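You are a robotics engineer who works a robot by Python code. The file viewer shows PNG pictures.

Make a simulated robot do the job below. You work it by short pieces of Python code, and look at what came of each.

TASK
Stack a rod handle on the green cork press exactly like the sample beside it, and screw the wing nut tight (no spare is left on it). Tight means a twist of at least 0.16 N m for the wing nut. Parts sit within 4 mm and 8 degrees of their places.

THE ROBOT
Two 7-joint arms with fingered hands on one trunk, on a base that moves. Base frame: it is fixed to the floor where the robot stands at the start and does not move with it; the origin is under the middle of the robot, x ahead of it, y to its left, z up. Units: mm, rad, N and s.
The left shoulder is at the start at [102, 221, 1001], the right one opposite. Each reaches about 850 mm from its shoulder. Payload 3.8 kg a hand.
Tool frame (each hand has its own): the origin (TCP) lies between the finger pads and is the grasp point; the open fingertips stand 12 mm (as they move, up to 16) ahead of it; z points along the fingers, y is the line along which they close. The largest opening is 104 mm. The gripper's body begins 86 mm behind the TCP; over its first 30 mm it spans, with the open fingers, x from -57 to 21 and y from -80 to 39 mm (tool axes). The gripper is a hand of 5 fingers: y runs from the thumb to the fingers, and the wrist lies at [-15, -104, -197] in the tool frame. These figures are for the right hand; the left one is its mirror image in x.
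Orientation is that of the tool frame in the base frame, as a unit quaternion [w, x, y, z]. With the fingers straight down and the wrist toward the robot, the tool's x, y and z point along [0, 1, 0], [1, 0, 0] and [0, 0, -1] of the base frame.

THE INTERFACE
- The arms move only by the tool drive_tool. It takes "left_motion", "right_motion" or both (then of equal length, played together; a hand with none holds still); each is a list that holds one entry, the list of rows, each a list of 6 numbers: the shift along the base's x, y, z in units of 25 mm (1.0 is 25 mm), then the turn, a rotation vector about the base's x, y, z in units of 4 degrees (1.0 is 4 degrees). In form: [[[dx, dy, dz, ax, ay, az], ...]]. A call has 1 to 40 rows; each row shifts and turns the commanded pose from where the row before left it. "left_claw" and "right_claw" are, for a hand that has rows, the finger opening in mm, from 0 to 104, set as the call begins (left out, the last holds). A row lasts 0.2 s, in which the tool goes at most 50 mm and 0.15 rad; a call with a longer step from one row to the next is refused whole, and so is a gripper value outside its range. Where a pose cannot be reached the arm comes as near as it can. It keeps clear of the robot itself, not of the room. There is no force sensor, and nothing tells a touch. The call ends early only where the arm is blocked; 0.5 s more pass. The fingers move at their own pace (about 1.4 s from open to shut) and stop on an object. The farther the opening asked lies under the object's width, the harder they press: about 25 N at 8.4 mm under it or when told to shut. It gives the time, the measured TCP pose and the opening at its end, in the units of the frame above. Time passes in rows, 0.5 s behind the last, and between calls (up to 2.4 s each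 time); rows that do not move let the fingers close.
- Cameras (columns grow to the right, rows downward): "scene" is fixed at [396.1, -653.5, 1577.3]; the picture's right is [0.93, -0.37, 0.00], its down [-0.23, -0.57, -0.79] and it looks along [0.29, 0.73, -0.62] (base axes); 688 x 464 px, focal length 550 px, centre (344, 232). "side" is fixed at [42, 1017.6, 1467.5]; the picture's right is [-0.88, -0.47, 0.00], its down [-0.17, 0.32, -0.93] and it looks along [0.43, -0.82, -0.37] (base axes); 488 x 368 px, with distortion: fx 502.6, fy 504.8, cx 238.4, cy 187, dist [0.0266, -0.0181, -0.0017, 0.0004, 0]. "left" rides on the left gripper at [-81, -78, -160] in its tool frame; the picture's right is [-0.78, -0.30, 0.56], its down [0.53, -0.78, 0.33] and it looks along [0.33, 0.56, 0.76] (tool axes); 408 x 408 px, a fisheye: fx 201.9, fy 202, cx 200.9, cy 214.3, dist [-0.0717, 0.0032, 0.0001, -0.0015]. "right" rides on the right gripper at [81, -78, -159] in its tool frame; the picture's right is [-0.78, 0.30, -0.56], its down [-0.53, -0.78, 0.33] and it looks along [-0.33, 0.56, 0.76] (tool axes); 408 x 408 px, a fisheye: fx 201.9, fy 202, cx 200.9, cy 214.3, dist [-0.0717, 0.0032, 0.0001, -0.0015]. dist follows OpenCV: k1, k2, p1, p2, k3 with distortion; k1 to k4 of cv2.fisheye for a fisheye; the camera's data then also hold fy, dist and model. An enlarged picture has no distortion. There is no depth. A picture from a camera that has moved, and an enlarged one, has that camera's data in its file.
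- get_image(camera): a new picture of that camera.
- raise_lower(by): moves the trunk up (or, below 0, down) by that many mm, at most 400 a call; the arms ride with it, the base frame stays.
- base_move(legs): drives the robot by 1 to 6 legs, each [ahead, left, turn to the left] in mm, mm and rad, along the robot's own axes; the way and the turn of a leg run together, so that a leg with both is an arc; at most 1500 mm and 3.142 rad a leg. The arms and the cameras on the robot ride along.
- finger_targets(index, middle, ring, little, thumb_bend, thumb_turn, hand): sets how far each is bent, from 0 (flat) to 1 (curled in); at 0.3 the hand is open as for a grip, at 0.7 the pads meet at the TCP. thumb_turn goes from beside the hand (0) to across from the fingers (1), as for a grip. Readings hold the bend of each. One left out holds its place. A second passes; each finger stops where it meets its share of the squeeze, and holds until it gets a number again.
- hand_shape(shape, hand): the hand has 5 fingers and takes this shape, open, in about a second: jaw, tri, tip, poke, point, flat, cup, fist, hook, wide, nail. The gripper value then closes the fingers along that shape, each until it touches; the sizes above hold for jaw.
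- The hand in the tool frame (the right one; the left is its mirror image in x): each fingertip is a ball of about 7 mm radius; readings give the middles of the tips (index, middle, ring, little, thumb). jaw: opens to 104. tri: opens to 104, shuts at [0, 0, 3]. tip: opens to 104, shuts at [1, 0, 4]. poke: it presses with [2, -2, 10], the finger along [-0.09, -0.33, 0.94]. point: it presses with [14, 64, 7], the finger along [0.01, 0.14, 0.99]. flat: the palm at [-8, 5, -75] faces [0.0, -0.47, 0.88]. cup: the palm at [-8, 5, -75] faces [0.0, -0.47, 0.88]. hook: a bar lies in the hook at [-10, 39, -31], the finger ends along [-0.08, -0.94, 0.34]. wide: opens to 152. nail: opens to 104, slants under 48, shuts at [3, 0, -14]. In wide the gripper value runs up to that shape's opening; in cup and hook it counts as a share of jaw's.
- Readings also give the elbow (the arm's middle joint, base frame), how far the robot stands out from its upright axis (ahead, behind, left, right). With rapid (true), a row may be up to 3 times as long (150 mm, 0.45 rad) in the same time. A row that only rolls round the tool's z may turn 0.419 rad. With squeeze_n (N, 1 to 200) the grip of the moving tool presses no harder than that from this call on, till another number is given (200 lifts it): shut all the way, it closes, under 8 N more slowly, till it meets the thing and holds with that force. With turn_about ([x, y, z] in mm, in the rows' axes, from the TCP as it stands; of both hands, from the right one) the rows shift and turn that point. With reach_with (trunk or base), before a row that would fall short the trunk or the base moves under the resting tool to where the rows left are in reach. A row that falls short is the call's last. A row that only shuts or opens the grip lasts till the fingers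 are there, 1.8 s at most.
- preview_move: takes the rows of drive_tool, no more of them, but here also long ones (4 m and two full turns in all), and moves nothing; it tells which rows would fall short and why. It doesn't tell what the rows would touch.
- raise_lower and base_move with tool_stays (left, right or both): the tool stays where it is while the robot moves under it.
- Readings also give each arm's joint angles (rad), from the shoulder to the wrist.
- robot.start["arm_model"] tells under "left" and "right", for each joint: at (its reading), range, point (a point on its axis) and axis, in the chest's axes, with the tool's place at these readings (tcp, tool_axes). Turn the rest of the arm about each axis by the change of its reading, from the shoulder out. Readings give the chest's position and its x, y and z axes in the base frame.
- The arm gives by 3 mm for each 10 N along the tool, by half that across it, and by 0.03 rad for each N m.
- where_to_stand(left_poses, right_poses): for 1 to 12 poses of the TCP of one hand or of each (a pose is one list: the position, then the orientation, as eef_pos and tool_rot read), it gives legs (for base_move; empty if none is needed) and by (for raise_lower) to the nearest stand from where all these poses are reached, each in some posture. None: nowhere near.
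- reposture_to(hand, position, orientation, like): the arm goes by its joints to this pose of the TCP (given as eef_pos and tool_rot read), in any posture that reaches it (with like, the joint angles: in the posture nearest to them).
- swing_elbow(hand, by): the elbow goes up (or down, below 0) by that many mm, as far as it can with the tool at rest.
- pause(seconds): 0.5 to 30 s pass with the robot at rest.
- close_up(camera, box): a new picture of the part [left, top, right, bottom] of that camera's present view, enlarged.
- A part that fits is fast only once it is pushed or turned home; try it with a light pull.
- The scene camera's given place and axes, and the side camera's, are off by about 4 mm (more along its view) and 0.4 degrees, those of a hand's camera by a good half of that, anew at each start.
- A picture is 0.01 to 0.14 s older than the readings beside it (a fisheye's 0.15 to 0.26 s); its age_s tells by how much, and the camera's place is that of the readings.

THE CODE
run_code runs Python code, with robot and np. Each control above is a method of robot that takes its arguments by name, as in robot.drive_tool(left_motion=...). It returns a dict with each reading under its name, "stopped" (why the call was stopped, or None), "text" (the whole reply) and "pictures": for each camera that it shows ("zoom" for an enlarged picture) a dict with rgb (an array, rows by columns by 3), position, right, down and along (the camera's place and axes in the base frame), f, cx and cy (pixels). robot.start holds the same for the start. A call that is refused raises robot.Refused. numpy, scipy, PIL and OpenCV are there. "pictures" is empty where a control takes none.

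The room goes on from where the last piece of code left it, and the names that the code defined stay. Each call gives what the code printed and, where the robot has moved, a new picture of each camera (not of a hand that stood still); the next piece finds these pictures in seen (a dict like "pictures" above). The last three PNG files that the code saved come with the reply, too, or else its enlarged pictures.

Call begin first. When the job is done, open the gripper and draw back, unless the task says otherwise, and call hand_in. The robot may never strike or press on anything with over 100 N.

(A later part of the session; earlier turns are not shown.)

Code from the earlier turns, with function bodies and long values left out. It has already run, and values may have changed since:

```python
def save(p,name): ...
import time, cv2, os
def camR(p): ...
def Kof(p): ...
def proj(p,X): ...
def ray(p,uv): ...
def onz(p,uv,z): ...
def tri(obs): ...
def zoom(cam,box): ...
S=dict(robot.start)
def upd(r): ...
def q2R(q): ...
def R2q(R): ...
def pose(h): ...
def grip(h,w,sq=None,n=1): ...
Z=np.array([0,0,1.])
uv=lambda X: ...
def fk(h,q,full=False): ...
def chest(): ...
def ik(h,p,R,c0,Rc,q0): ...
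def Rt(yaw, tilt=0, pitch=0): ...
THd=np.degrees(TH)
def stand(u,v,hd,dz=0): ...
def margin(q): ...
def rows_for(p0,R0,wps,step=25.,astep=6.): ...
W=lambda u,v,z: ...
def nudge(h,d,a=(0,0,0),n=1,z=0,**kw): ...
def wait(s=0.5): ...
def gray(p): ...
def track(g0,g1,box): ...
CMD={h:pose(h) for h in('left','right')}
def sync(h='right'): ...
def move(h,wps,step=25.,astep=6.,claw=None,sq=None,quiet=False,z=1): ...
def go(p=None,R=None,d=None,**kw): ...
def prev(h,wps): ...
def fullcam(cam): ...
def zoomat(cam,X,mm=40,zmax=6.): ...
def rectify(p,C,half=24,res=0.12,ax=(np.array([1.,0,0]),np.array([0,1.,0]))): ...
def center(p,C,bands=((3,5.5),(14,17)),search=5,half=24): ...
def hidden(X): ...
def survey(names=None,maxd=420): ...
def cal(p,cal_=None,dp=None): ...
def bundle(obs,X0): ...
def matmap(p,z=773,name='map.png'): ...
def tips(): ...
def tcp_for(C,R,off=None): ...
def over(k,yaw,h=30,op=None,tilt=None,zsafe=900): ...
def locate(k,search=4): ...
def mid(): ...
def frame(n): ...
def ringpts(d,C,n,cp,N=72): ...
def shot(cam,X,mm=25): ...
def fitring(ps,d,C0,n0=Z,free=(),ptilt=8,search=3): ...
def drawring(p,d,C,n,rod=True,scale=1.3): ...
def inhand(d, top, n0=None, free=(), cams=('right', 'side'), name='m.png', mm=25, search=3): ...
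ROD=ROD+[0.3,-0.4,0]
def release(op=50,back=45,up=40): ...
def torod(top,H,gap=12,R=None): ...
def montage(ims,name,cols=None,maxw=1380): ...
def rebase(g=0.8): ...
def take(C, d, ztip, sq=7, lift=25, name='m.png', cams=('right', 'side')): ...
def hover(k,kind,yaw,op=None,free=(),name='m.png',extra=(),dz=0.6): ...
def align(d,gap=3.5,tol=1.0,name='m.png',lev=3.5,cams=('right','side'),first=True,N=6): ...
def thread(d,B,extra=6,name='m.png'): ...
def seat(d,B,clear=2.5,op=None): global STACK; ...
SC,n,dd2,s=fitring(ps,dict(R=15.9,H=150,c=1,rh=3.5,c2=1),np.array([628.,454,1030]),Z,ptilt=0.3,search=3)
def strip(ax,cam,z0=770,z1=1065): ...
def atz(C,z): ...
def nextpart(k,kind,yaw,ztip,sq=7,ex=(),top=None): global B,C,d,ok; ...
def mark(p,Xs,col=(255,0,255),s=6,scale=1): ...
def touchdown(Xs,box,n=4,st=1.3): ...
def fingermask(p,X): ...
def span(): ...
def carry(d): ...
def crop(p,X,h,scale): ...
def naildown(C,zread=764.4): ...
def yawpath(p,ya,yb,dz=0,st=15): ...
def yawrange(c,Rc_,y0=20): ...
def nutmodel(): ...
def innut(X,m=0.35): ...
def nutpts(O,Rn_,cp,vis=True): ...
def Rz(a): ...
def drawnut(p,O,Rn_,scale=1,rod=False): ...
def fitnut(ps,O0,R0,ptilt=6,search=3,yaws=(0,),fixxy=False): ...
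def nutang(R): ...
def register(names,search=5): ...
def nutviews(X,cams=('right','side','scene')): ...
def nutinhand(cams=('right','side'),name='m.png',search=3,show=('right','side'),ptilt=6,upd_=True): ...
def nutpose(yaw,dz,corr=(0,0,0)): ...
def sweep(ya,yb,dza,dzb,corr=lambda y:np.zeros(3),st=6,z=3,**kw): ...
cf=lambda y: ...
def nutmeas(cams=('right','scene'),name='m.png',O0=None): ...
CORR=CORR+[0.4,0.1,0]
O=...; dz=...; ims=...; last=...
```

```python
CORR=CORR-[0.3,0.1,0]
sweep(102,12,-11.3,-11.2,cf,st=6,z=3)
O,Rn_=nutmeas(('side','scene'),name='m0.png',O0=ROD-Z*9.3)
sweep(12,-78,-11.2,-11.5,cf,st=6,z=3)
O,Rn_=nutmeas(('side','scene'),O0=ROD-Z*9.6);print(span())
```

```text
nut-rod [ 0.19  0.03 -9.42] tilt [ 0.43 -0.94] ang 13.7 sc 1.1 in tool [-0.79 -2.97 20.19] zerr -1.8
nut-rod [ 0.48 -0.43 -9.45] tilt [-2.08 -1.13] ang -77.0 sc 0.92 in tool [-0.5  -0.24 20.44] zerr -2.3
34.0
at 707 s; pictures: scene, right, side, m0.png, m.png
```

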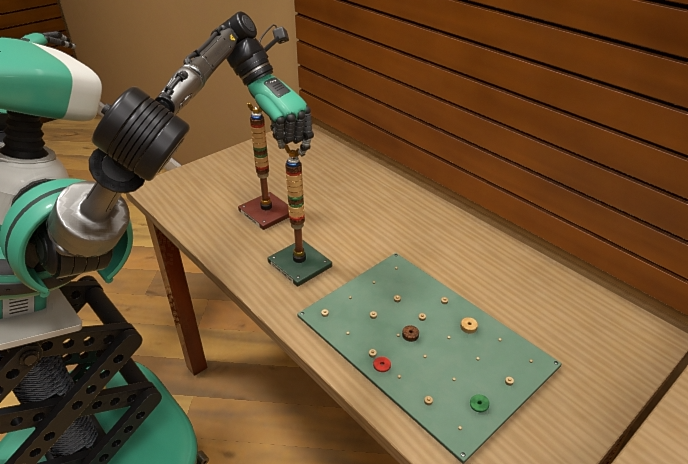

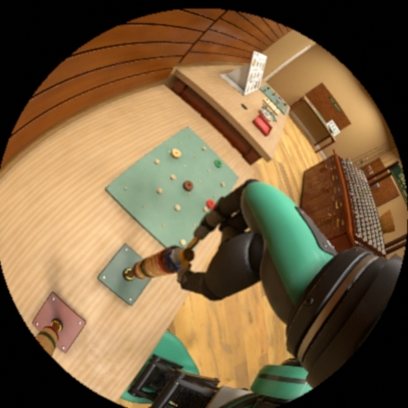

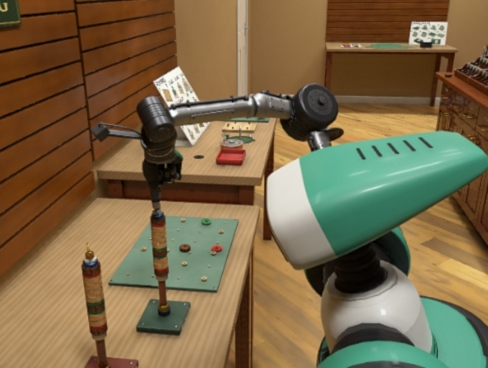

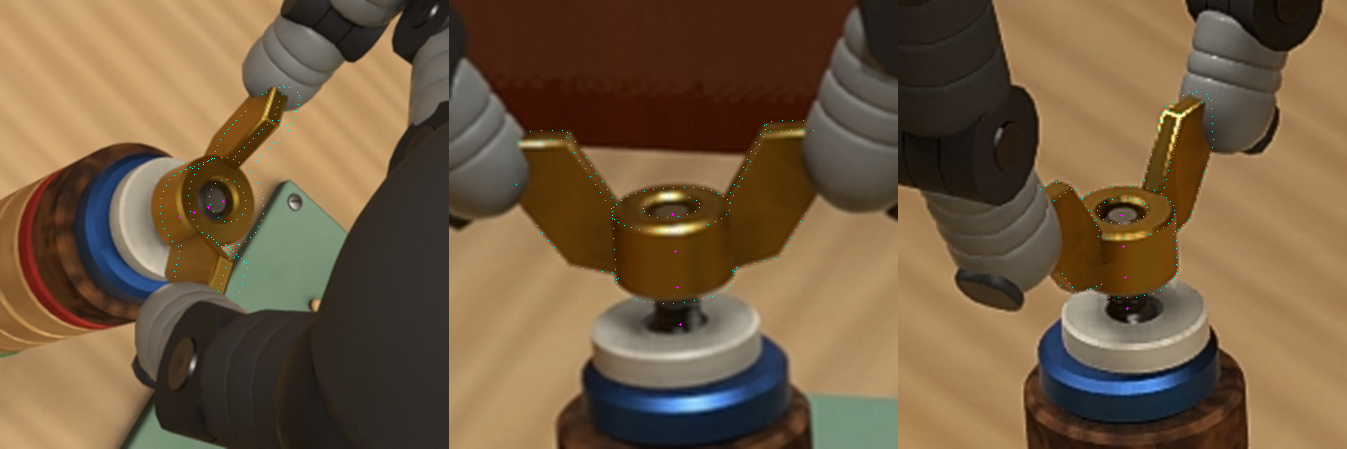

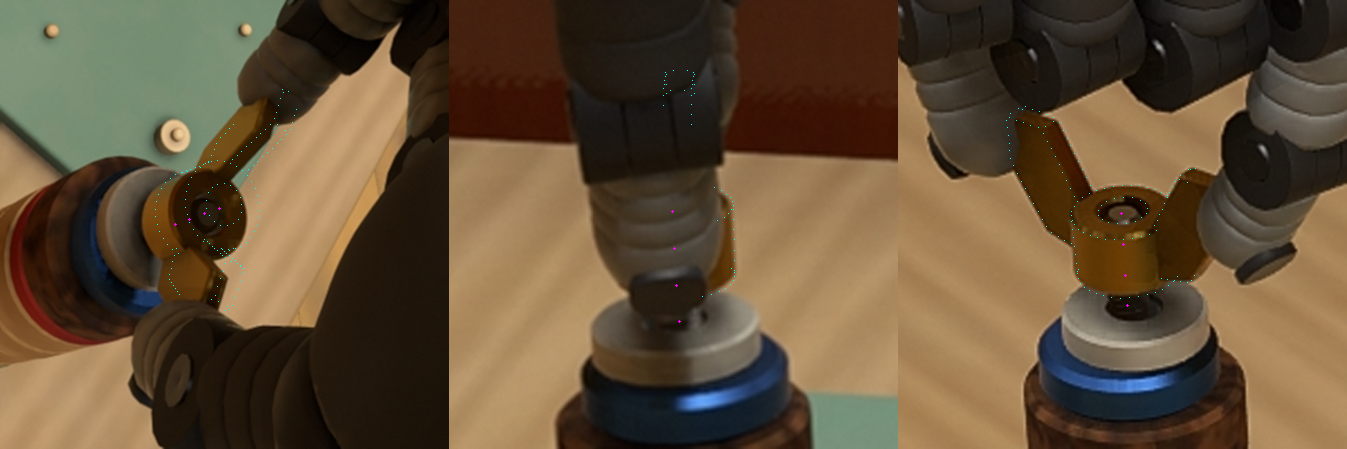

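```python
NZ=-9.5;NA=103.
def nutstate(name=None,yaws=(-6,0,6)):
    O0=ROD+Z*NZ;al=('right','side','scene');ps=dict(zip(al,nutviews(O0+Z*8,al)))
    O,Ra,s=fitnut([ps['side'],ps['scene']],O0,Rz(THd+NA),ptilt=1.5,search=1.5,yaws=yaws,fixxy=True)
    O2,Rb,s2=fitnut([ps['right']],O0,Rz(THd+NA),ptilt=1.5,search=3,yaws=yaws)
    un=lambda R:NA+(nutang(R)-NA+90)%180-90
    if name: montage([drawnut(ps['right'],O2,Rb,1.1)]+[drawnut(ps[c],O,Ra,1.1,True) for c in al[1:]],name)
    return O[2]-ROD[2],un(Ra),un(Rb),s,s2
YAW=-78.
def back(to):
    global YAW
    grip('right',53,n=2)
    sweep(YAW,to+3,NZ-1,NZ-1,cf,st=8,z=0);sweep(to+3,to,NZ-1,NZ-1,cf,z=3);YAW=to
def stroke(by,sq=8,st=7):
    global YAW,NA,NZ
    grip('right',0,sq=sq,n=3);s0=span()
    sweep(YAW,YAW-by,NZ-1,NZ-1-by/360,cf,st=st,z=3);YAW-=by;NA=YAW+1
    print('span',round(s0,1),round(span(),1),end=' ')
back(102);print(np.round(nutstate('m0.png'),2))
stroke(180);st_=nutstate('m.png');print(np.round(st_,2));NZ=st_[0]
```

```text
[ -9.75 103.54 104.73   0.9    0.54]
span 29.3 -3.1 [ -9.2  -93.01 -66.45   0.79   0.67]
at 723 s; pictures: scene, right, side, m0.png, m.png
```

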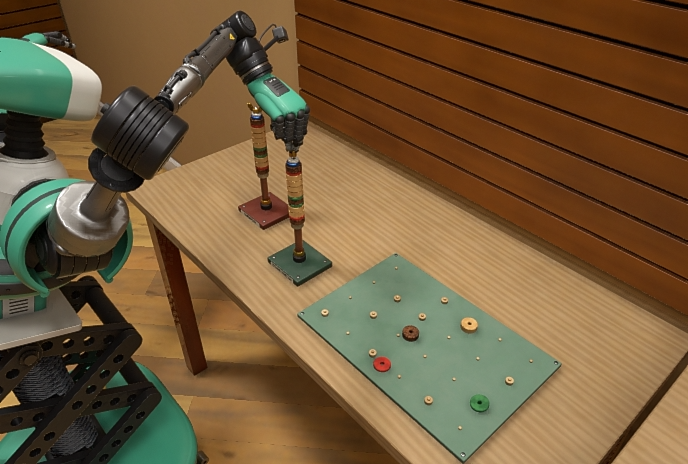

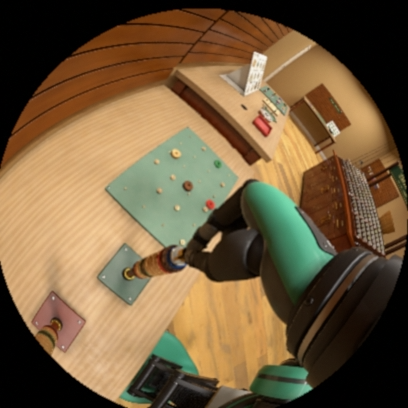

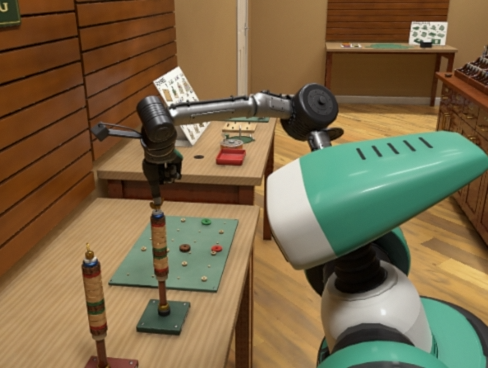

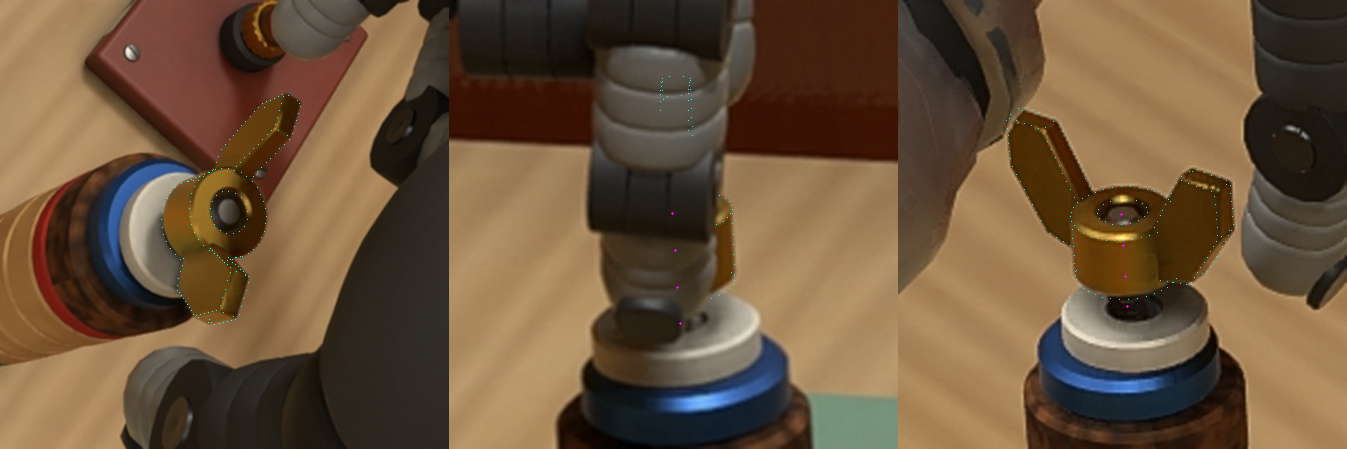

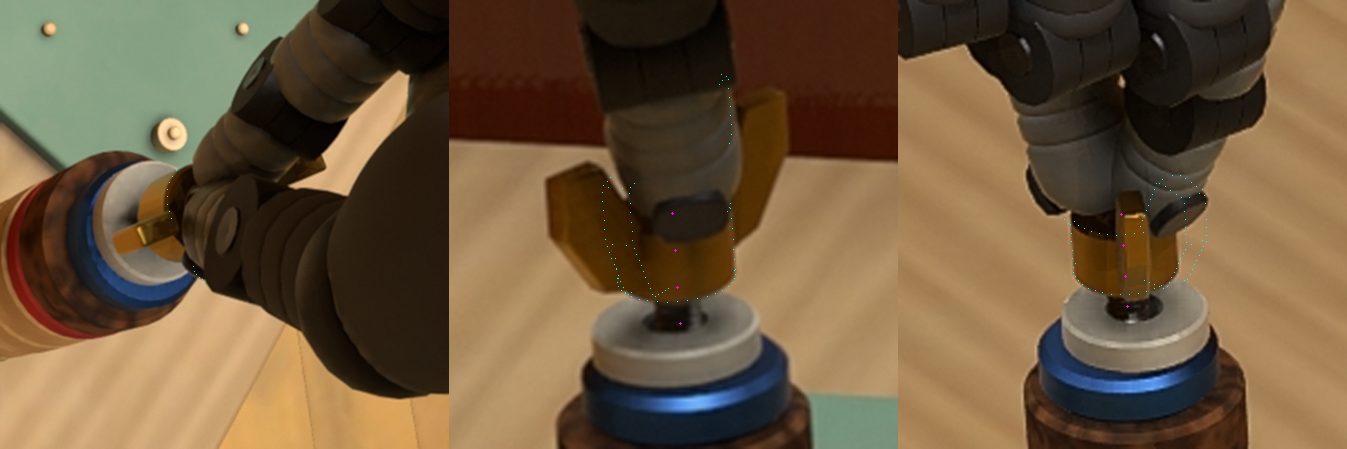

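```python
NZ=-10.1;NA=60.
DZ=-2.3
def back(to):
    global YAW
    grip('right',53,n=2)
    sweep(YAW,to,NZ+DZ,NZ+DZ,cf,st=8,z=3);YAW=to
def stroke(to,op=20,st=7,sq=8):
    global YAW,NA
    grip('right',op,sq=sq,n=2)
    sweep(YAW,to,NZ+DZ,NZ+DZ-(YAW-to)/360,cf,st=st,z=3);YAW=to;NA=YAW-33+180
back(104);st_=nutstate('m0.png',yaws=(-20,-10,0,10,20));print(np.round(st_,2))
```

```text
[-10.04  59.06  59.17   1.19   0.63]
at 730 s; pictures: scene, right, side, m0.png
```

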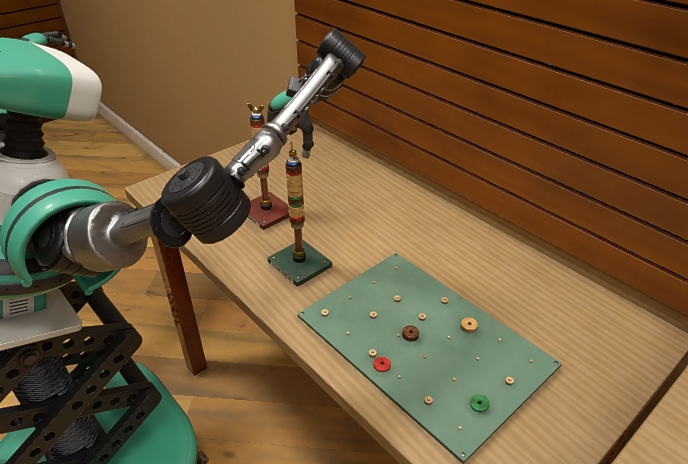

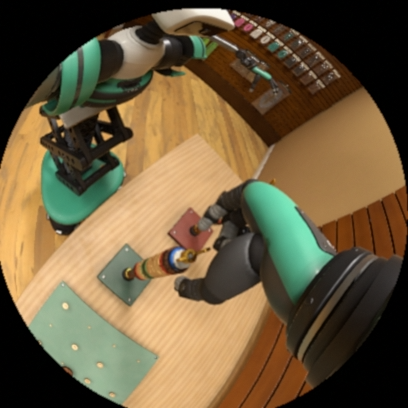

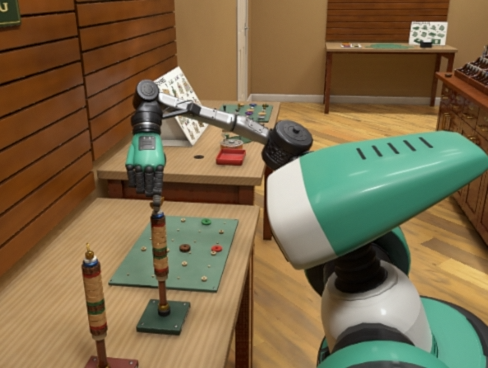

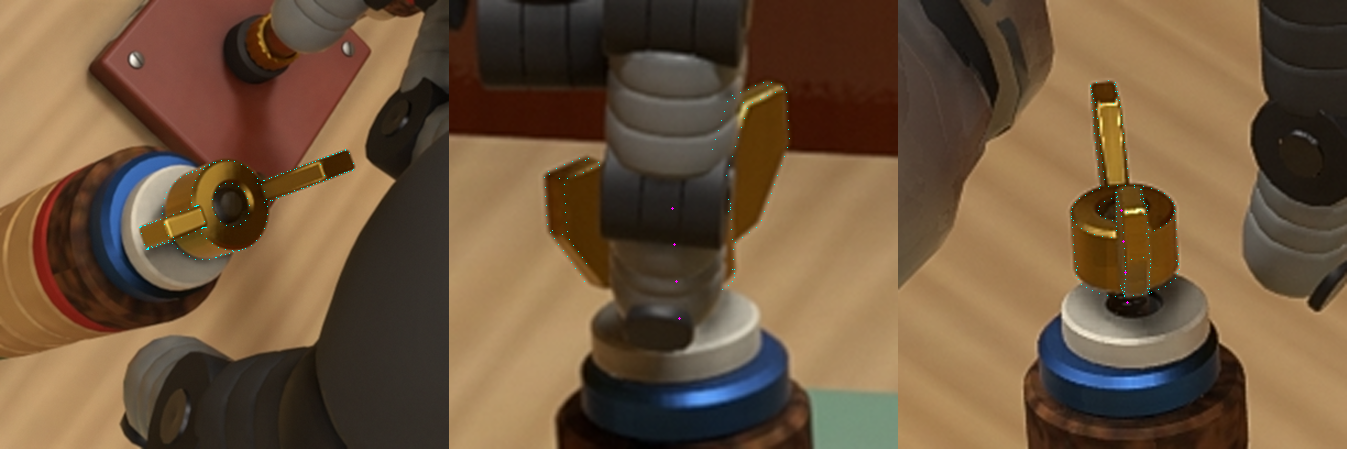

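```python
stroke(-78);print(span(),S['right_fingertips'][0],S['right_fingertips'][4]);NZ-=0.5
st_=nutstate('m.png',yaws=(-20,-10,0,10,20));print(np.round(st_,2))
back(104);st_=nutstate('m0.png',yaws=(-20,-10,0,10,20));print(np.round(st_,2))
```

```text
20.799999999999997 [0.4, 16.6, 4.4] [-0.2, -18.2, 3.1]
[-10.21  73.5   73.09   1.     0.6 ]
right at [ 644.9  240.9 1057.1] err [-1.04 -2.59 -2.18] [-0.26 -0.32 -0.36] w 53.7 t 743.7
[-10.53  73.24  72.98   1.08   0.56]
at 744 s; pictures: scene, side, m.png, m0.png
```

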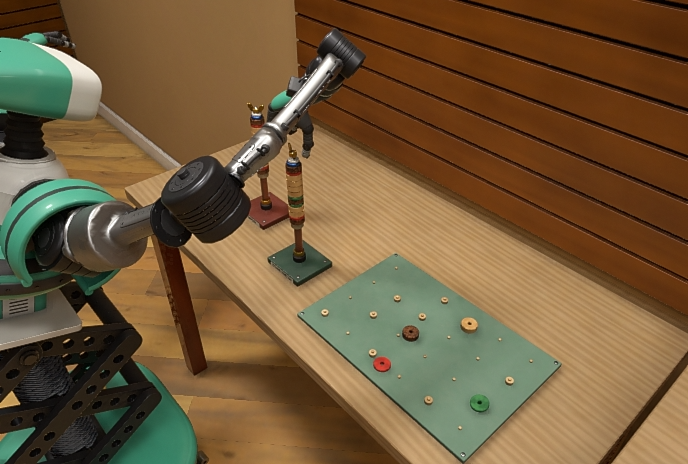

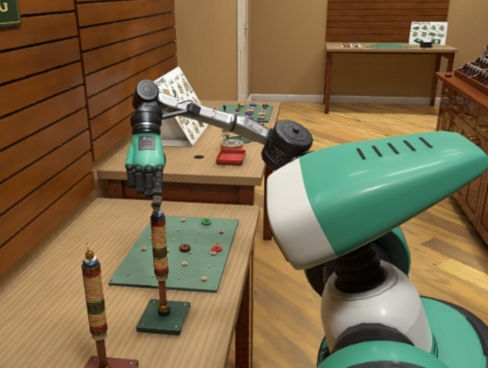

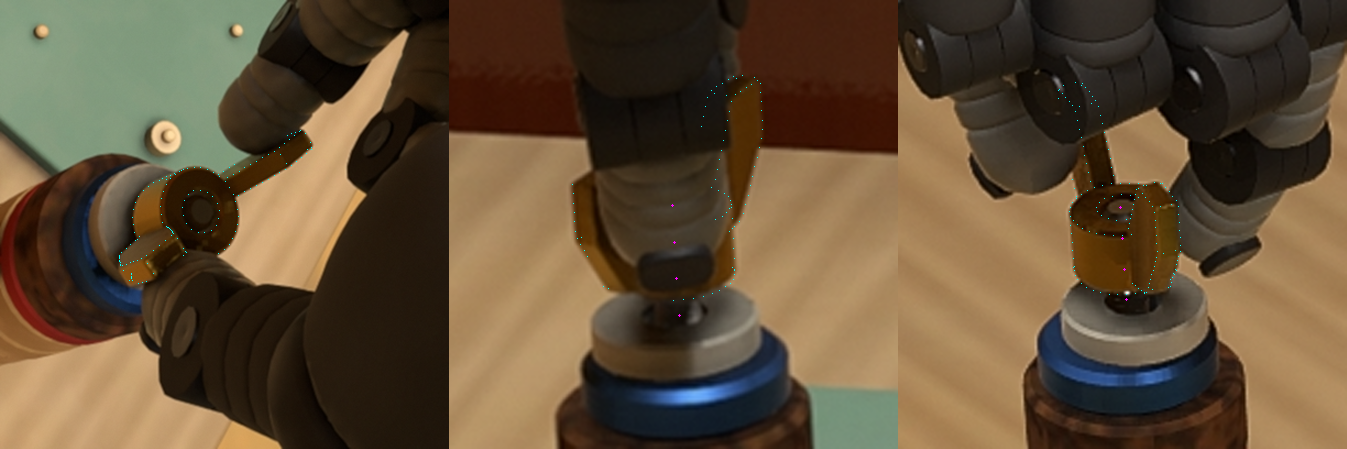

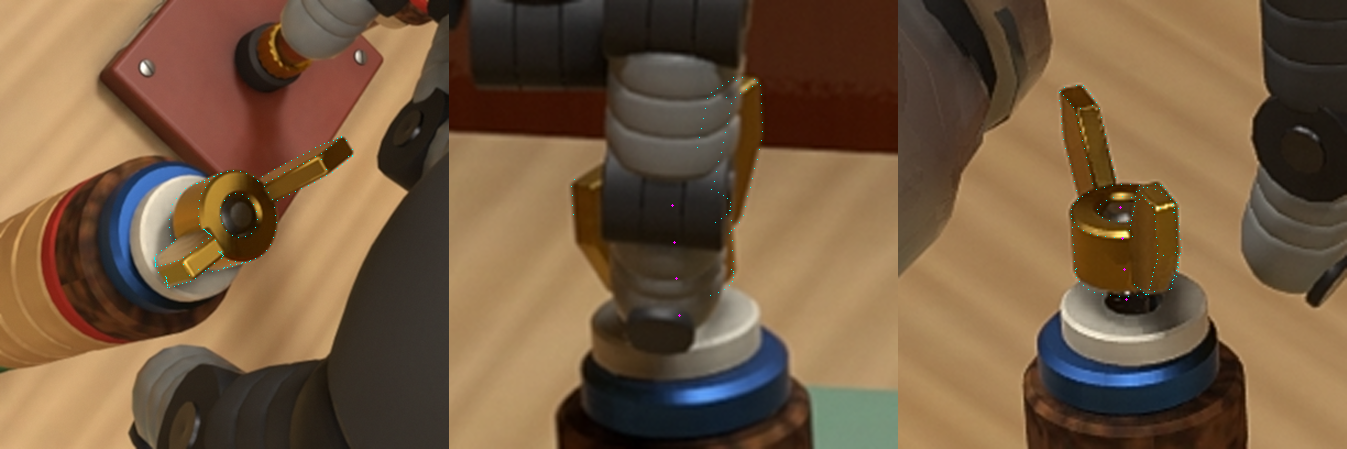

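```python
for i in range(4):
    stroke(-78);NZ-=0.5;NA=73.
    back(104);st_=nutstate('m.png',yaws=(-10,0,10,25));print(i,np.round(st_,2),NZ)
    if abs(st_[2]-73)>7: break
    NZ=0.6*NZ+0.4*st_[0]
```

```text
right at [ 646.   237.7 1058.4] err [-0.28 -2.74 -3.98] [ 0.42  0.6  -0.07] w 19.0 t 751.6
right at [ 642.6  240.  1056.6] err [ 1.26 -1.69 -2.18] [-0.41 -0.61  0.15] w 53.7 t 758.6
0 [-10.88  72.88  72.67   1.12   0.56] -11.1
right at [ 644.8  236.8 1057.3] err [ 0.92 -1.84 -3.3 ] [ 0.09  0.5  -0.29] w 17.0 t 766.6
right at [ 642.4  240.8 1056.9] err [ 1.46 -2.49 -2.89] [-0.29 -0.21  0.04] w 53.5 t 773.1
1 [-11.43  71.7   71.39   1.17   0.57] -11.511178562831319
right at [ 645.2  238.3 1057.1] err [ 0.52 -3.34 -3.56] [-0.13  0.44 -0.18] w 20.9 t 780.7
right at [ 641.2  241.2 1056.3] err [ 2.66 -2.89 -2.76] [ 0.1  -0.33  0.01] w 53.4 t 787.5
2 [-11.91  72.    72.     1.12   0.57] -11.978219011866818
right at [ 642.6  238.4 1057.3] err [ 3.12 -3.44 -4.24] [-0.21  0.3   0.18] w 17.1 t 795.9
right at [ 641.2  241.3 1057.4] err [ 2.66 -2.99 -4.33] [-0.12 -0.4   0.15] w 53.5 t 802.3
3 [-12.46  66.48  66.18   1.15   0.58] -12.452300489240287
at 802 s; pictures: scene, side, m.png
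```

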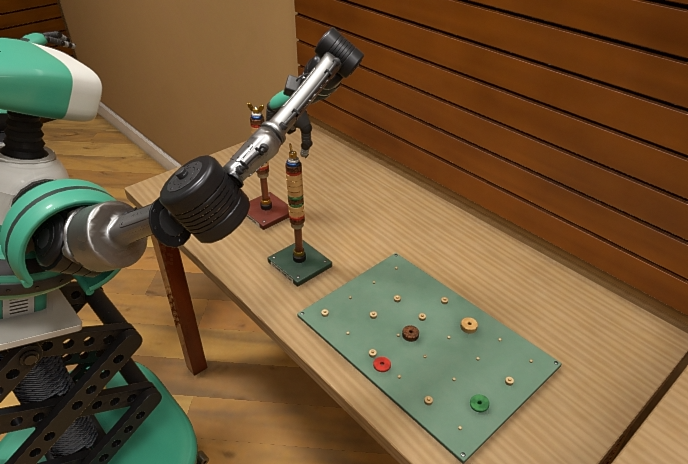

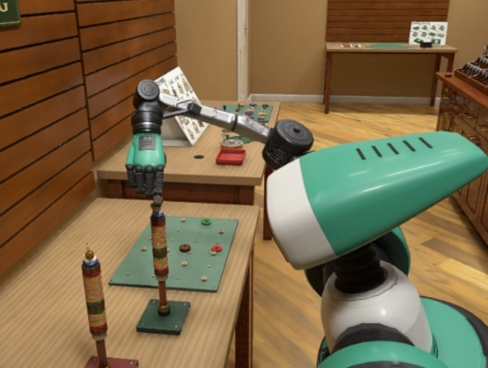

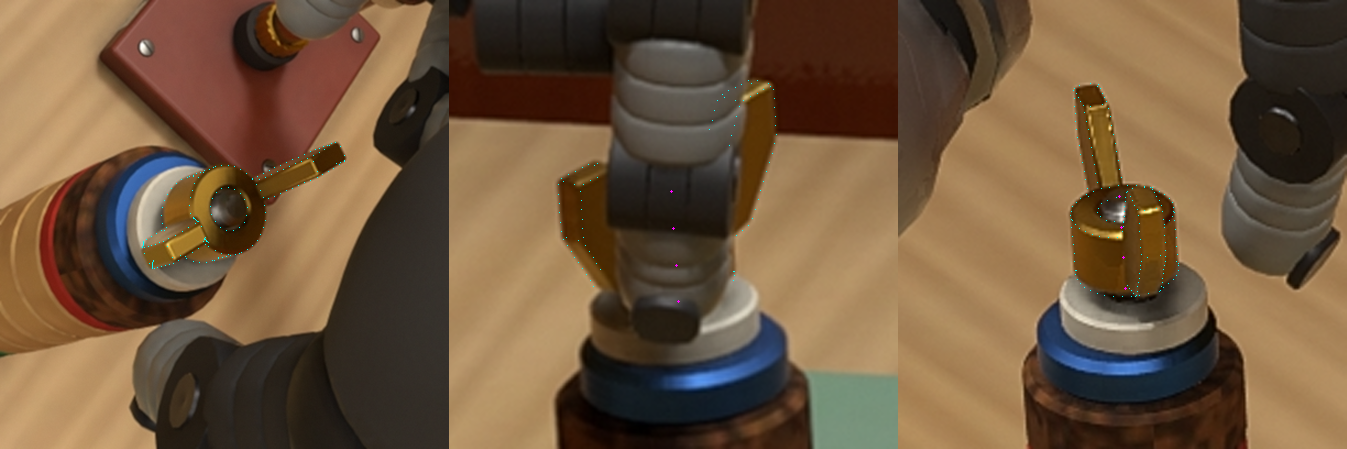

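```python
BASE=np.array([-1.1,-1.8,-2.1])
def recentre(g=0.75):
    p,R=CMD['right'];e=p-pose('right')[0]-BASE;CMD['right']=(p-g*e,R)
    move('right',[nutpose(YAW,NZ+DZ,CORR)+(3,)],z=2,quiet=True);print('recentred',e.round(1),'->',(CMD['right'][0]-pose('right')[0]-BASE).round(1))
def move(h,wps,step=25.,astep=6.,claw=None,sq=None,quiet=False,z=1,_m=move):
    import io,contextlib
    buf=io.StringIO()
    try:
        with contextlib.redirect_stdout(buf): return _m(h,wps,step,astep,claw,sq,quiet,z)
    finally:
        o=buf.getvalue()
        if not quiet or 'STOP' in o or len(o)>200: print(o,end='')
recentre(0.9)
for i in range(2):
    stroke(-75);print('end err',(CMD['right'][0]-pose('right')[0]).round(1),round(span(),1));NZ-=0.5;NA=75.
    back(107);st_=nutstate('m.png',yaws=(-10,0,10,25));print(i,np.round(st_,2),NZ)
    recentre()
    if abs(st_[2]-75)>7: break
    NZ=0.6*NZ+0.4*st_[0]
```

```text
recentred [ 3.8 -1.2 -2.2] -> [ 0.1 -0.6  0.2]
end err [-0.4 -2.5 -2.5] 20.6
0 [-12.83  77.41  77.69   1.12   0.56] -12.956928558110832
recentred [ 0.4 -0.8 -1.8] -> [ 1.6 -0.   0.3]
end err [-0.9 -4.1 -3. ] 15.8
1 [-13.34  77.42  78.07   1.07   0.56] -13.406778003960762
recentred [ 0.9 -0.5  0.7] -> [-0.6 -0.4  0. ]
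at 833 s; pictures: scene, right, side, m.png
```

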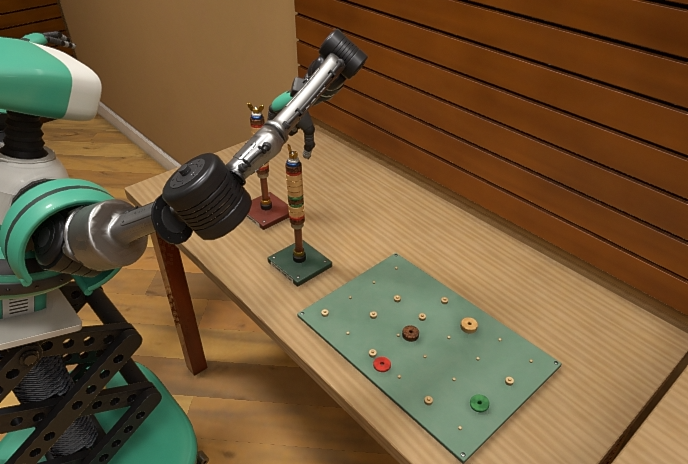

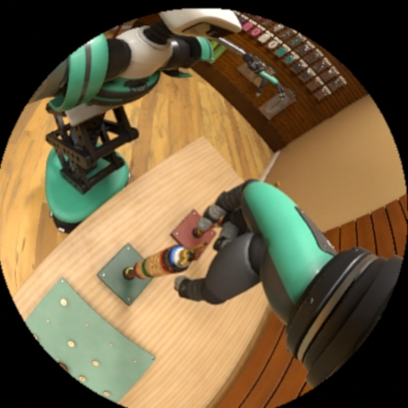

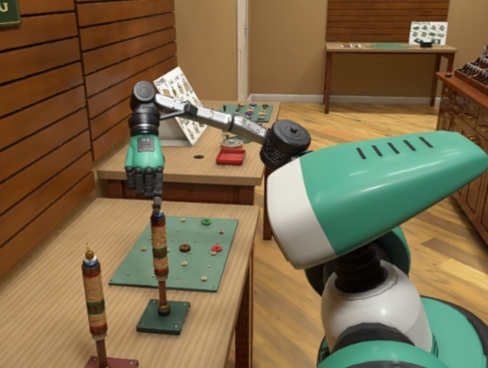

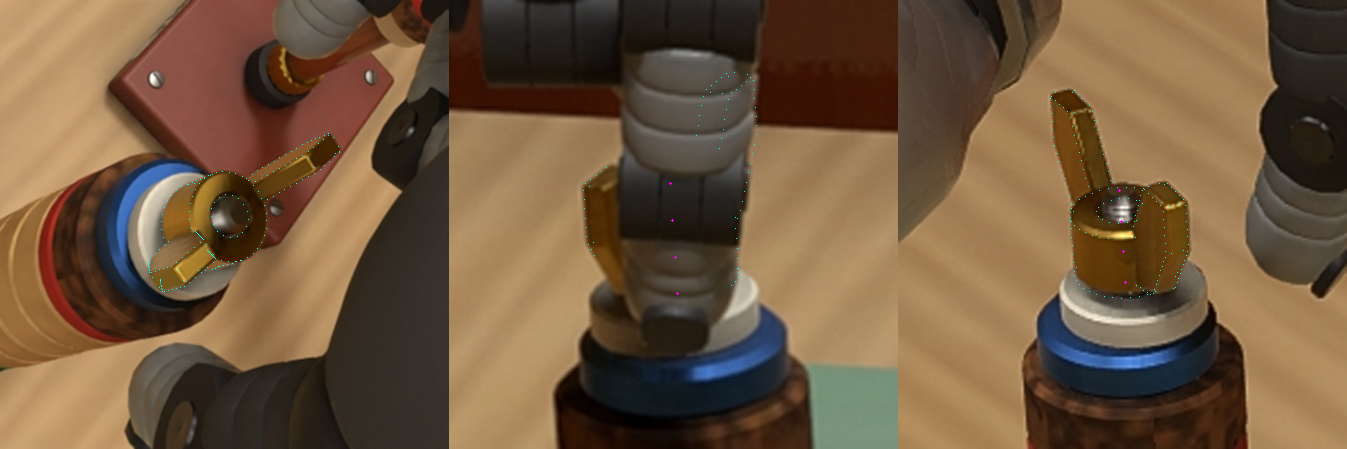

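```python
Os=np.r_[SC[:2],1033.];ps=[crop(shot(c,Os+Z*8,20),Os+Z*8,90,2.3) for c in('side','scene')]
O,Rs_,s=fitnut(ps,Os,Rz(THd-30),ptilt=1,search=1.5,yaws=range(-60,61,15));print('sample nut',O,O[2]-ROD[2],nutang(Rs_),s)
montage([drawnut(p,O,Rs_,1.25) for p in ps],'m0.png')
def lead(guess=29,name=None,yaws=(-8,0,8,20)):
    O0=ROD+Z*NZ;p=shot('right',O0+Z*8,22)
    O2,Rb,s2=fitnut([p],O0,Rz(THd+YAW-guess),ptilt=1.5,search=3,yaws=yaws)
    a=YAW-guess;a=a+(nutang(Rb)-a+90)%180-90
    return YAW-a,a,drawnut(p,O2,Rb,1)
def turn(to,st=5):
    global YAW,NZ
    dz=(YAW-to)/360;sweep(YAW,to,NZ+DZ,NZ+DZ-dz,cf,st=st,z=3);YAW=to;NZ-=dz
def feel(stop=-75,step=30,lim=20):
    ims=[];res=False
    while YAW>stop+1:
        turn(max(stop,YAW-step));l,a,im=lead();ims.append(cv2.resize(im,(230,230),interpolation=cv2.INTER_AREA));f=S['right_fingertips']
        print('yaw',YAW,'nut',round(a,1),'lead',round(l,1),f[0],f[4])
        if l<lim: res=True;break
    montage(ims,'m.png',6);return res
grip('right',20,sq=15,n=2)
hit=feel()
```

```text
sample nut [ 629.05  453.55 1033.14] -14.459808008816253 -60.10183732887235 1.1116850161501965
yaw 77 nut 48.6 lead 28.4 [1.7, 8.7, 1.7] [-1.6, -17.2, 2.6]
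yaw 47 nut 19.5 lead 27.5 [1.2, 9.6, 2.2] [-1.4, -17.7, 2.7]
yaw 17 nut -8.6 lead 25.6 [1.3, 10.6, 2.4] [-2.3, -17.8, 2.8]
yaw -13 nut -30.5 lead 17.5 [1.3, 10.8, 2.5] [-1.0, -17.6, 3.6]
at 843 s; pictures: scene, right, side, m0.png, m.png
```

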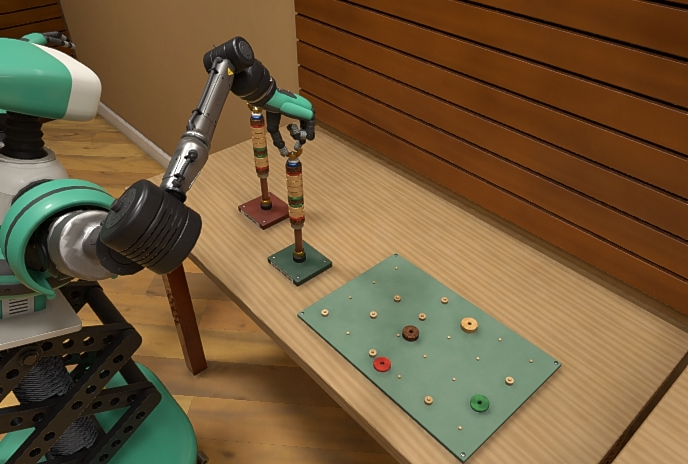

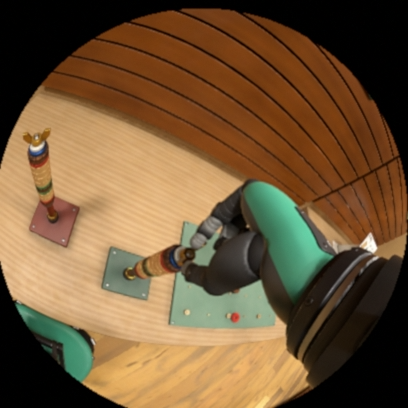

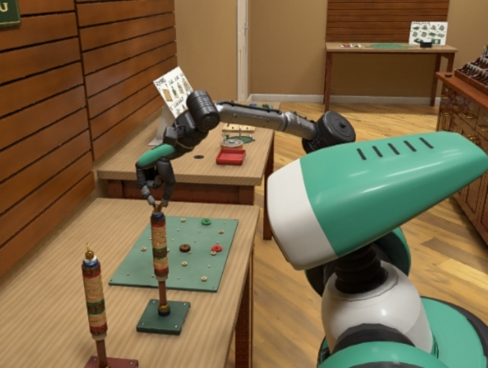

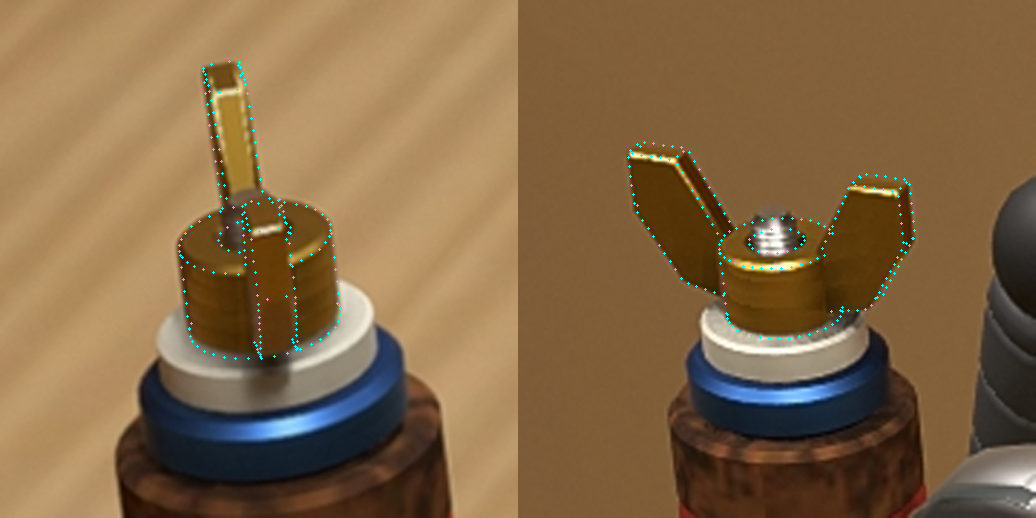

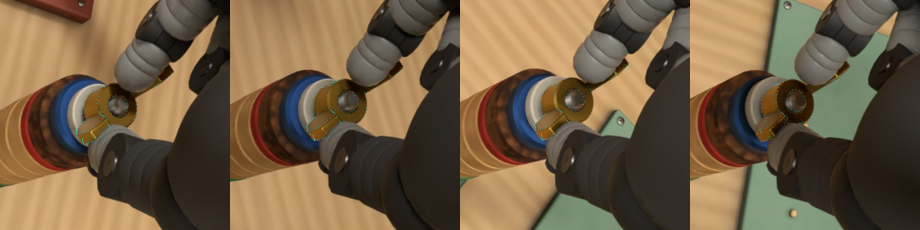

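```python
NA=-30.;print(np.round(nutstate('m0.png'),2),NZ,(CMD['right'][0]-pose('right')[0]).round(1),S['right_width'],S['right_bend'])
montage([crop(shot(c,ROD-Z*8,20),ROD-Z*8,75,4) for c in('side','scene')],'m.png')
```

```text
[-13.63 -39.87 -27.8    1.1    0.55] -13.713573370499631 [ 1.3 -3.1 -3.5] 18.1 [0.69, 0.94, 0.96, 0.97, 0.63, 1.0]
at 843 s; pictures: m0.png, m.png
```

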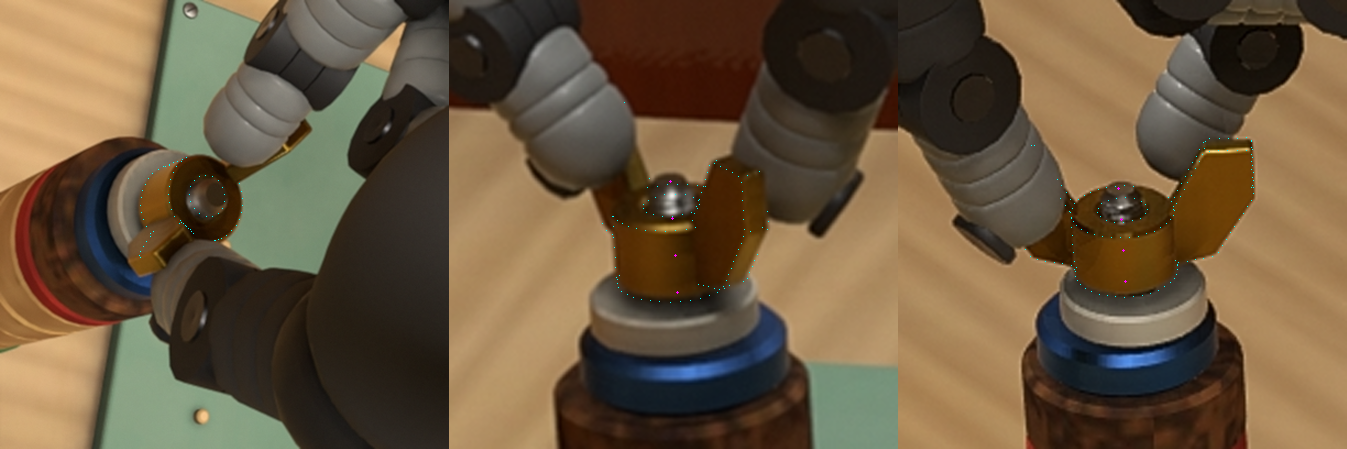

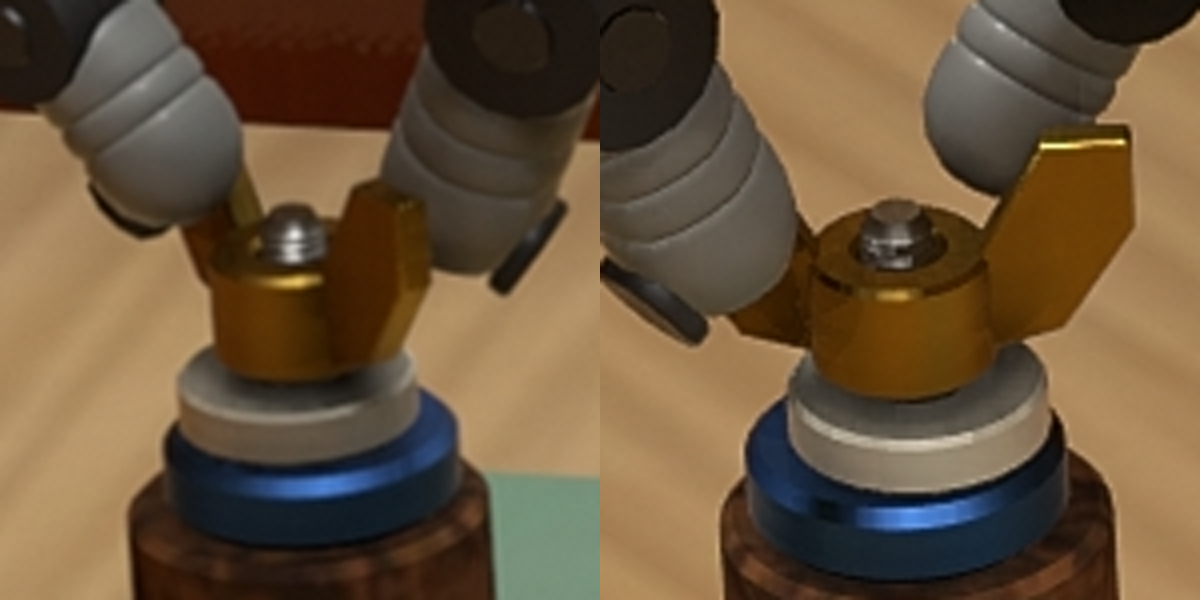

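```python
def lead(guess=27,yaws=(-8,0,8,16,24,34)):
    O0=ROD+Z*NZ;ps=nutviews(O0+Z*8,('side','scene'))
    O2,Rb,s2=fitnut(ps,O0,Rz(THd+YAW-guess),ptilt=1,search=0,yaws=yaws,fixxy=True)
    a=YAW-guess;a=a+(nutang(Rb)-a+90)%180-90
    return YAW-a,a,np.vstack([drawnut(p,O2,Rb,1) for p in ps]),O2[2]-ROD[2]
def feel(stop=-75,step=30,lim=18):
    ims=[];res=False
    while YAW>stop+1:
        turn(max(stop,YAW-step));l,a,im,z=lead();ims.append(cv2.resize(im,(230,460),interpolation=cv2.INTER_AREA));f=S['right_fingertips']
        print('yaw',YAW,'nut',round(a,1),'lead',round(l,1),'z',round(z,2),f[0],f[4])
        if l<lim: res=True;break
    montage(ims,'m.png',6);return res
DZ=-4.3
hit=feel(step=31)
if not hit:
    NA=YAW-28+180;back(107);print(np.round(nutstate('m0.png',yaws=(-10,0,10,25)),2));recentre()
```

```text
yaw -44 nut -69.8 lead 25.8 z -13.84 [1.3, 10.8, 2.5] [-1.9, -18.2, 2.5]
yaw -75 nut -99.9 lead 24.9 z -13.82 [1.3, 10.8, 2.5] [-1.9, -18.2, 2.5]
[-13.65  81.45  81.62   1.04   0.55]
recentred [ 0.2 -0.6 -1.8] -> [-2.   0.5 -0.1]
at 854 s; pictures: scene, right, side, m.png, m0.png
```

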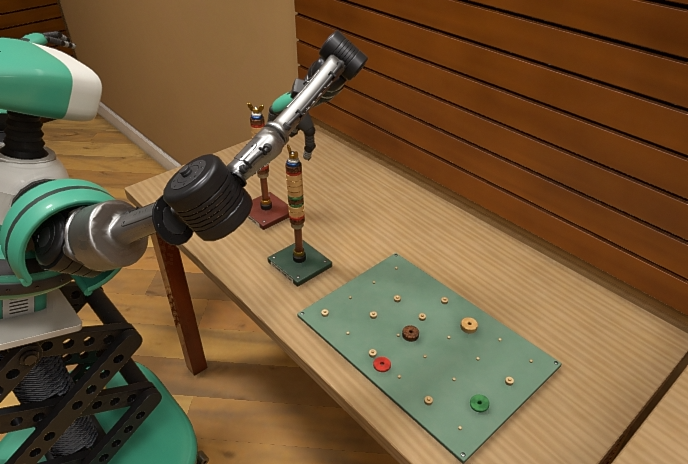

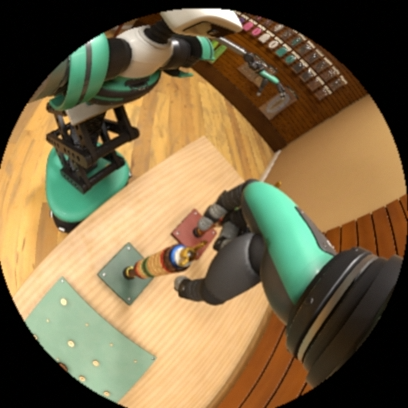

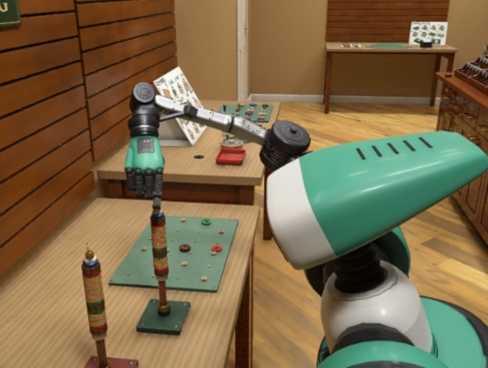

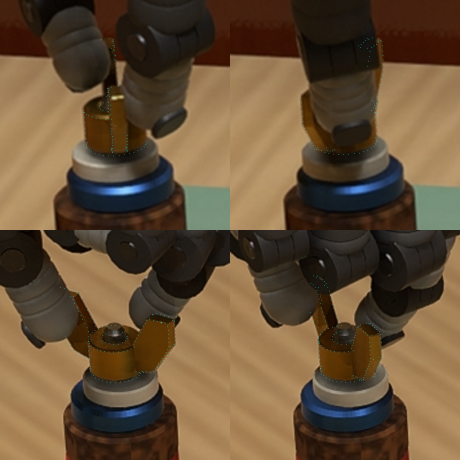

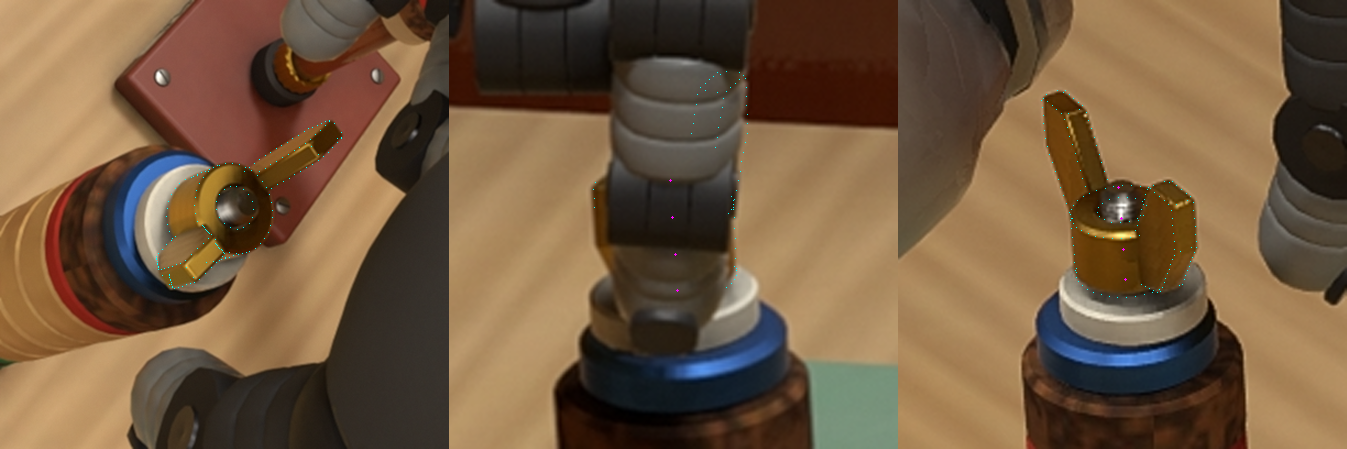

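```python
grip('right',20,sq=15,n=2)
hit=feel(step=31)
if not hit:
    NA=YAW-27+180;back(107);print(np.round(nutstate('m0.png',yaws=(-10,0,10,25)),2));recentre()
```

```text
yaw 76 nut 46.2 lead 29.8 z -13.96 [0.6, 6.4, 3.3] [-0.9, -16.1, 3.1]
yaw 45 nut 18.1 lead 26.9 z -14.0 [0.9, 9.9, 1.4] [-1.0, -17.7, 1.8]
yaw 14 nut -12.8 lead 26.8 z -14.1 [0.9, 9.9, 1.4] [-1.5, -17.8, 3.2]
yaw -17 nut -43.1 lead 26.1 z -14.3 [0.9, 9.9, 1.4] [-1.5, -17.8, 3.2]
yaw -48 nut -63.7 lead 15.7 z -14.27 [1.3, 13.8, 4.3] [-3.7, -19.6, 2.8]
at 867 s; pictures: scene, right, side, m.png
```

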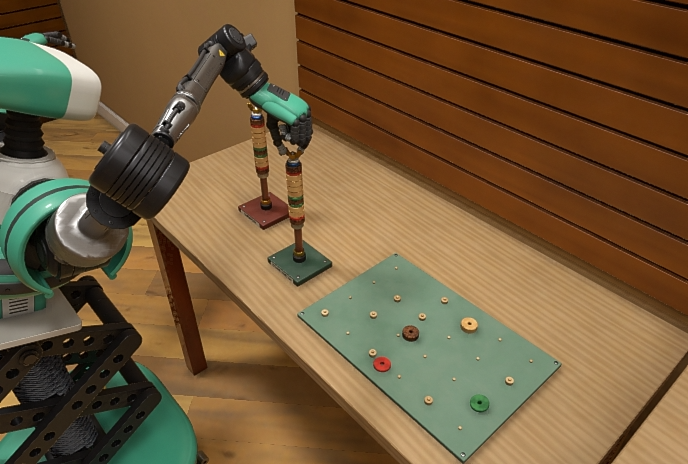

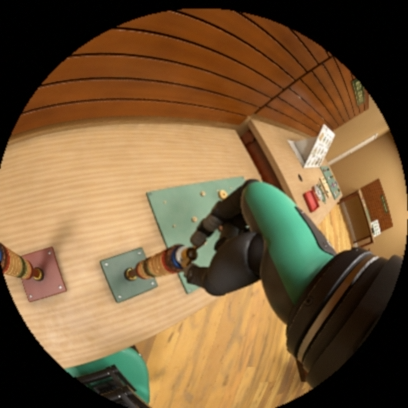

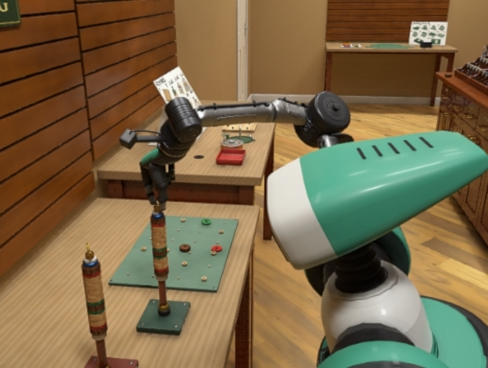

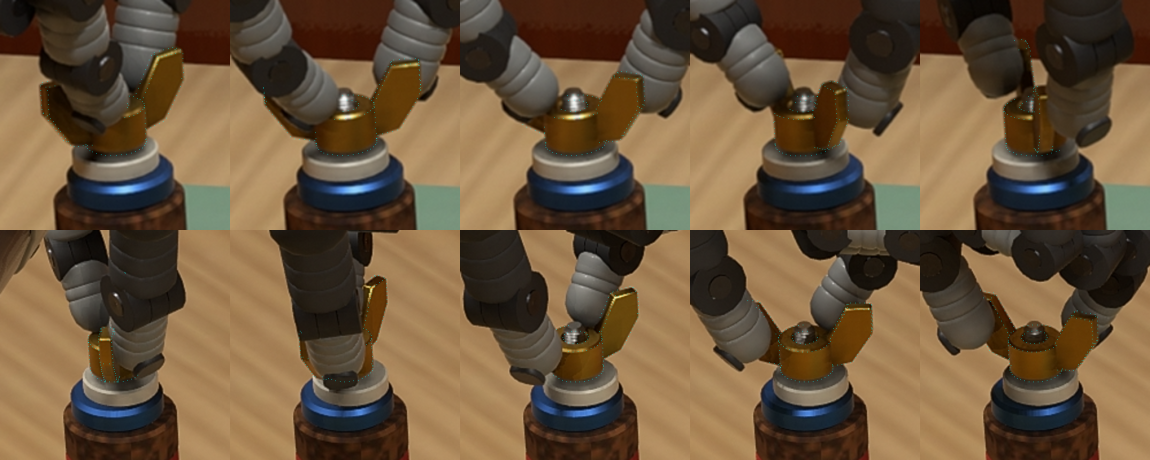

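```python
NZ=-14.3
def nutnow(a0):
    O0=ROD+Z*NZ;ps=nutviews(O0+Z*8,('side','scene','right'))
    O2,Rb,s2=fitnut(ps[:2],O0,Rz(THd+a0),ptilt=1,search=0,yaws=(-16,-8,0,8),fixxy=True)
    a=a0+(nutang(Rb)-a0+90)%180-90
    return a,O2[2]-ROD[2],np.vstack([drawnut(p,O2,Rb,1) for p in ps[:2]]+[np.asarray(ps[2]['rgb']).astype(np.uint8)])
def handyaw(): R=pose('right')[1];return np.degrees(np.arctan2(R[1,1],R[0,1]))-THd
ims=[];A=-63.7
for i in range(3):
    if i:
        sweep(YAW,YAW-7,NZ+DZ,NZ+DZ,cf,st=3.5,z=3);YAW-=7
    A,z,im=nutnow(A);ims.append(cv2.resize(im,(300,900),interpolation=cv2.INTER_AREA));f=S['right_fingertips']
    print('yaw',YAW,round(handyaw(),1),'nut',round(A,1),'z',round(z,2),f[0],f[4],(CMD['right'][0]-pose('right')[0]).round(1))
montage(ims,'m.png')
```

```text
yaw -48 -48.3 nut -63.5 z -14.24 [1.3, 13.8, 4.3] [-3.7, -19.6, 2.8] [-0.9 -3.4 -3.2]
yaw -55 -54.4 nut -66.3 z -14.28 [1.8, 14.3, 4.0] [-4.4, -18.6, 3.1] [-1.4 -3.6 -3.2]
yaw -62 -61.7 nut -72.6 z -14.31 [2.2, 13.3, 4.8] [-5.7, -19.8, 3.4] [-1.9 -3.5 -3.8]
at 869 s; pictures: scene, right, side, m.png
```

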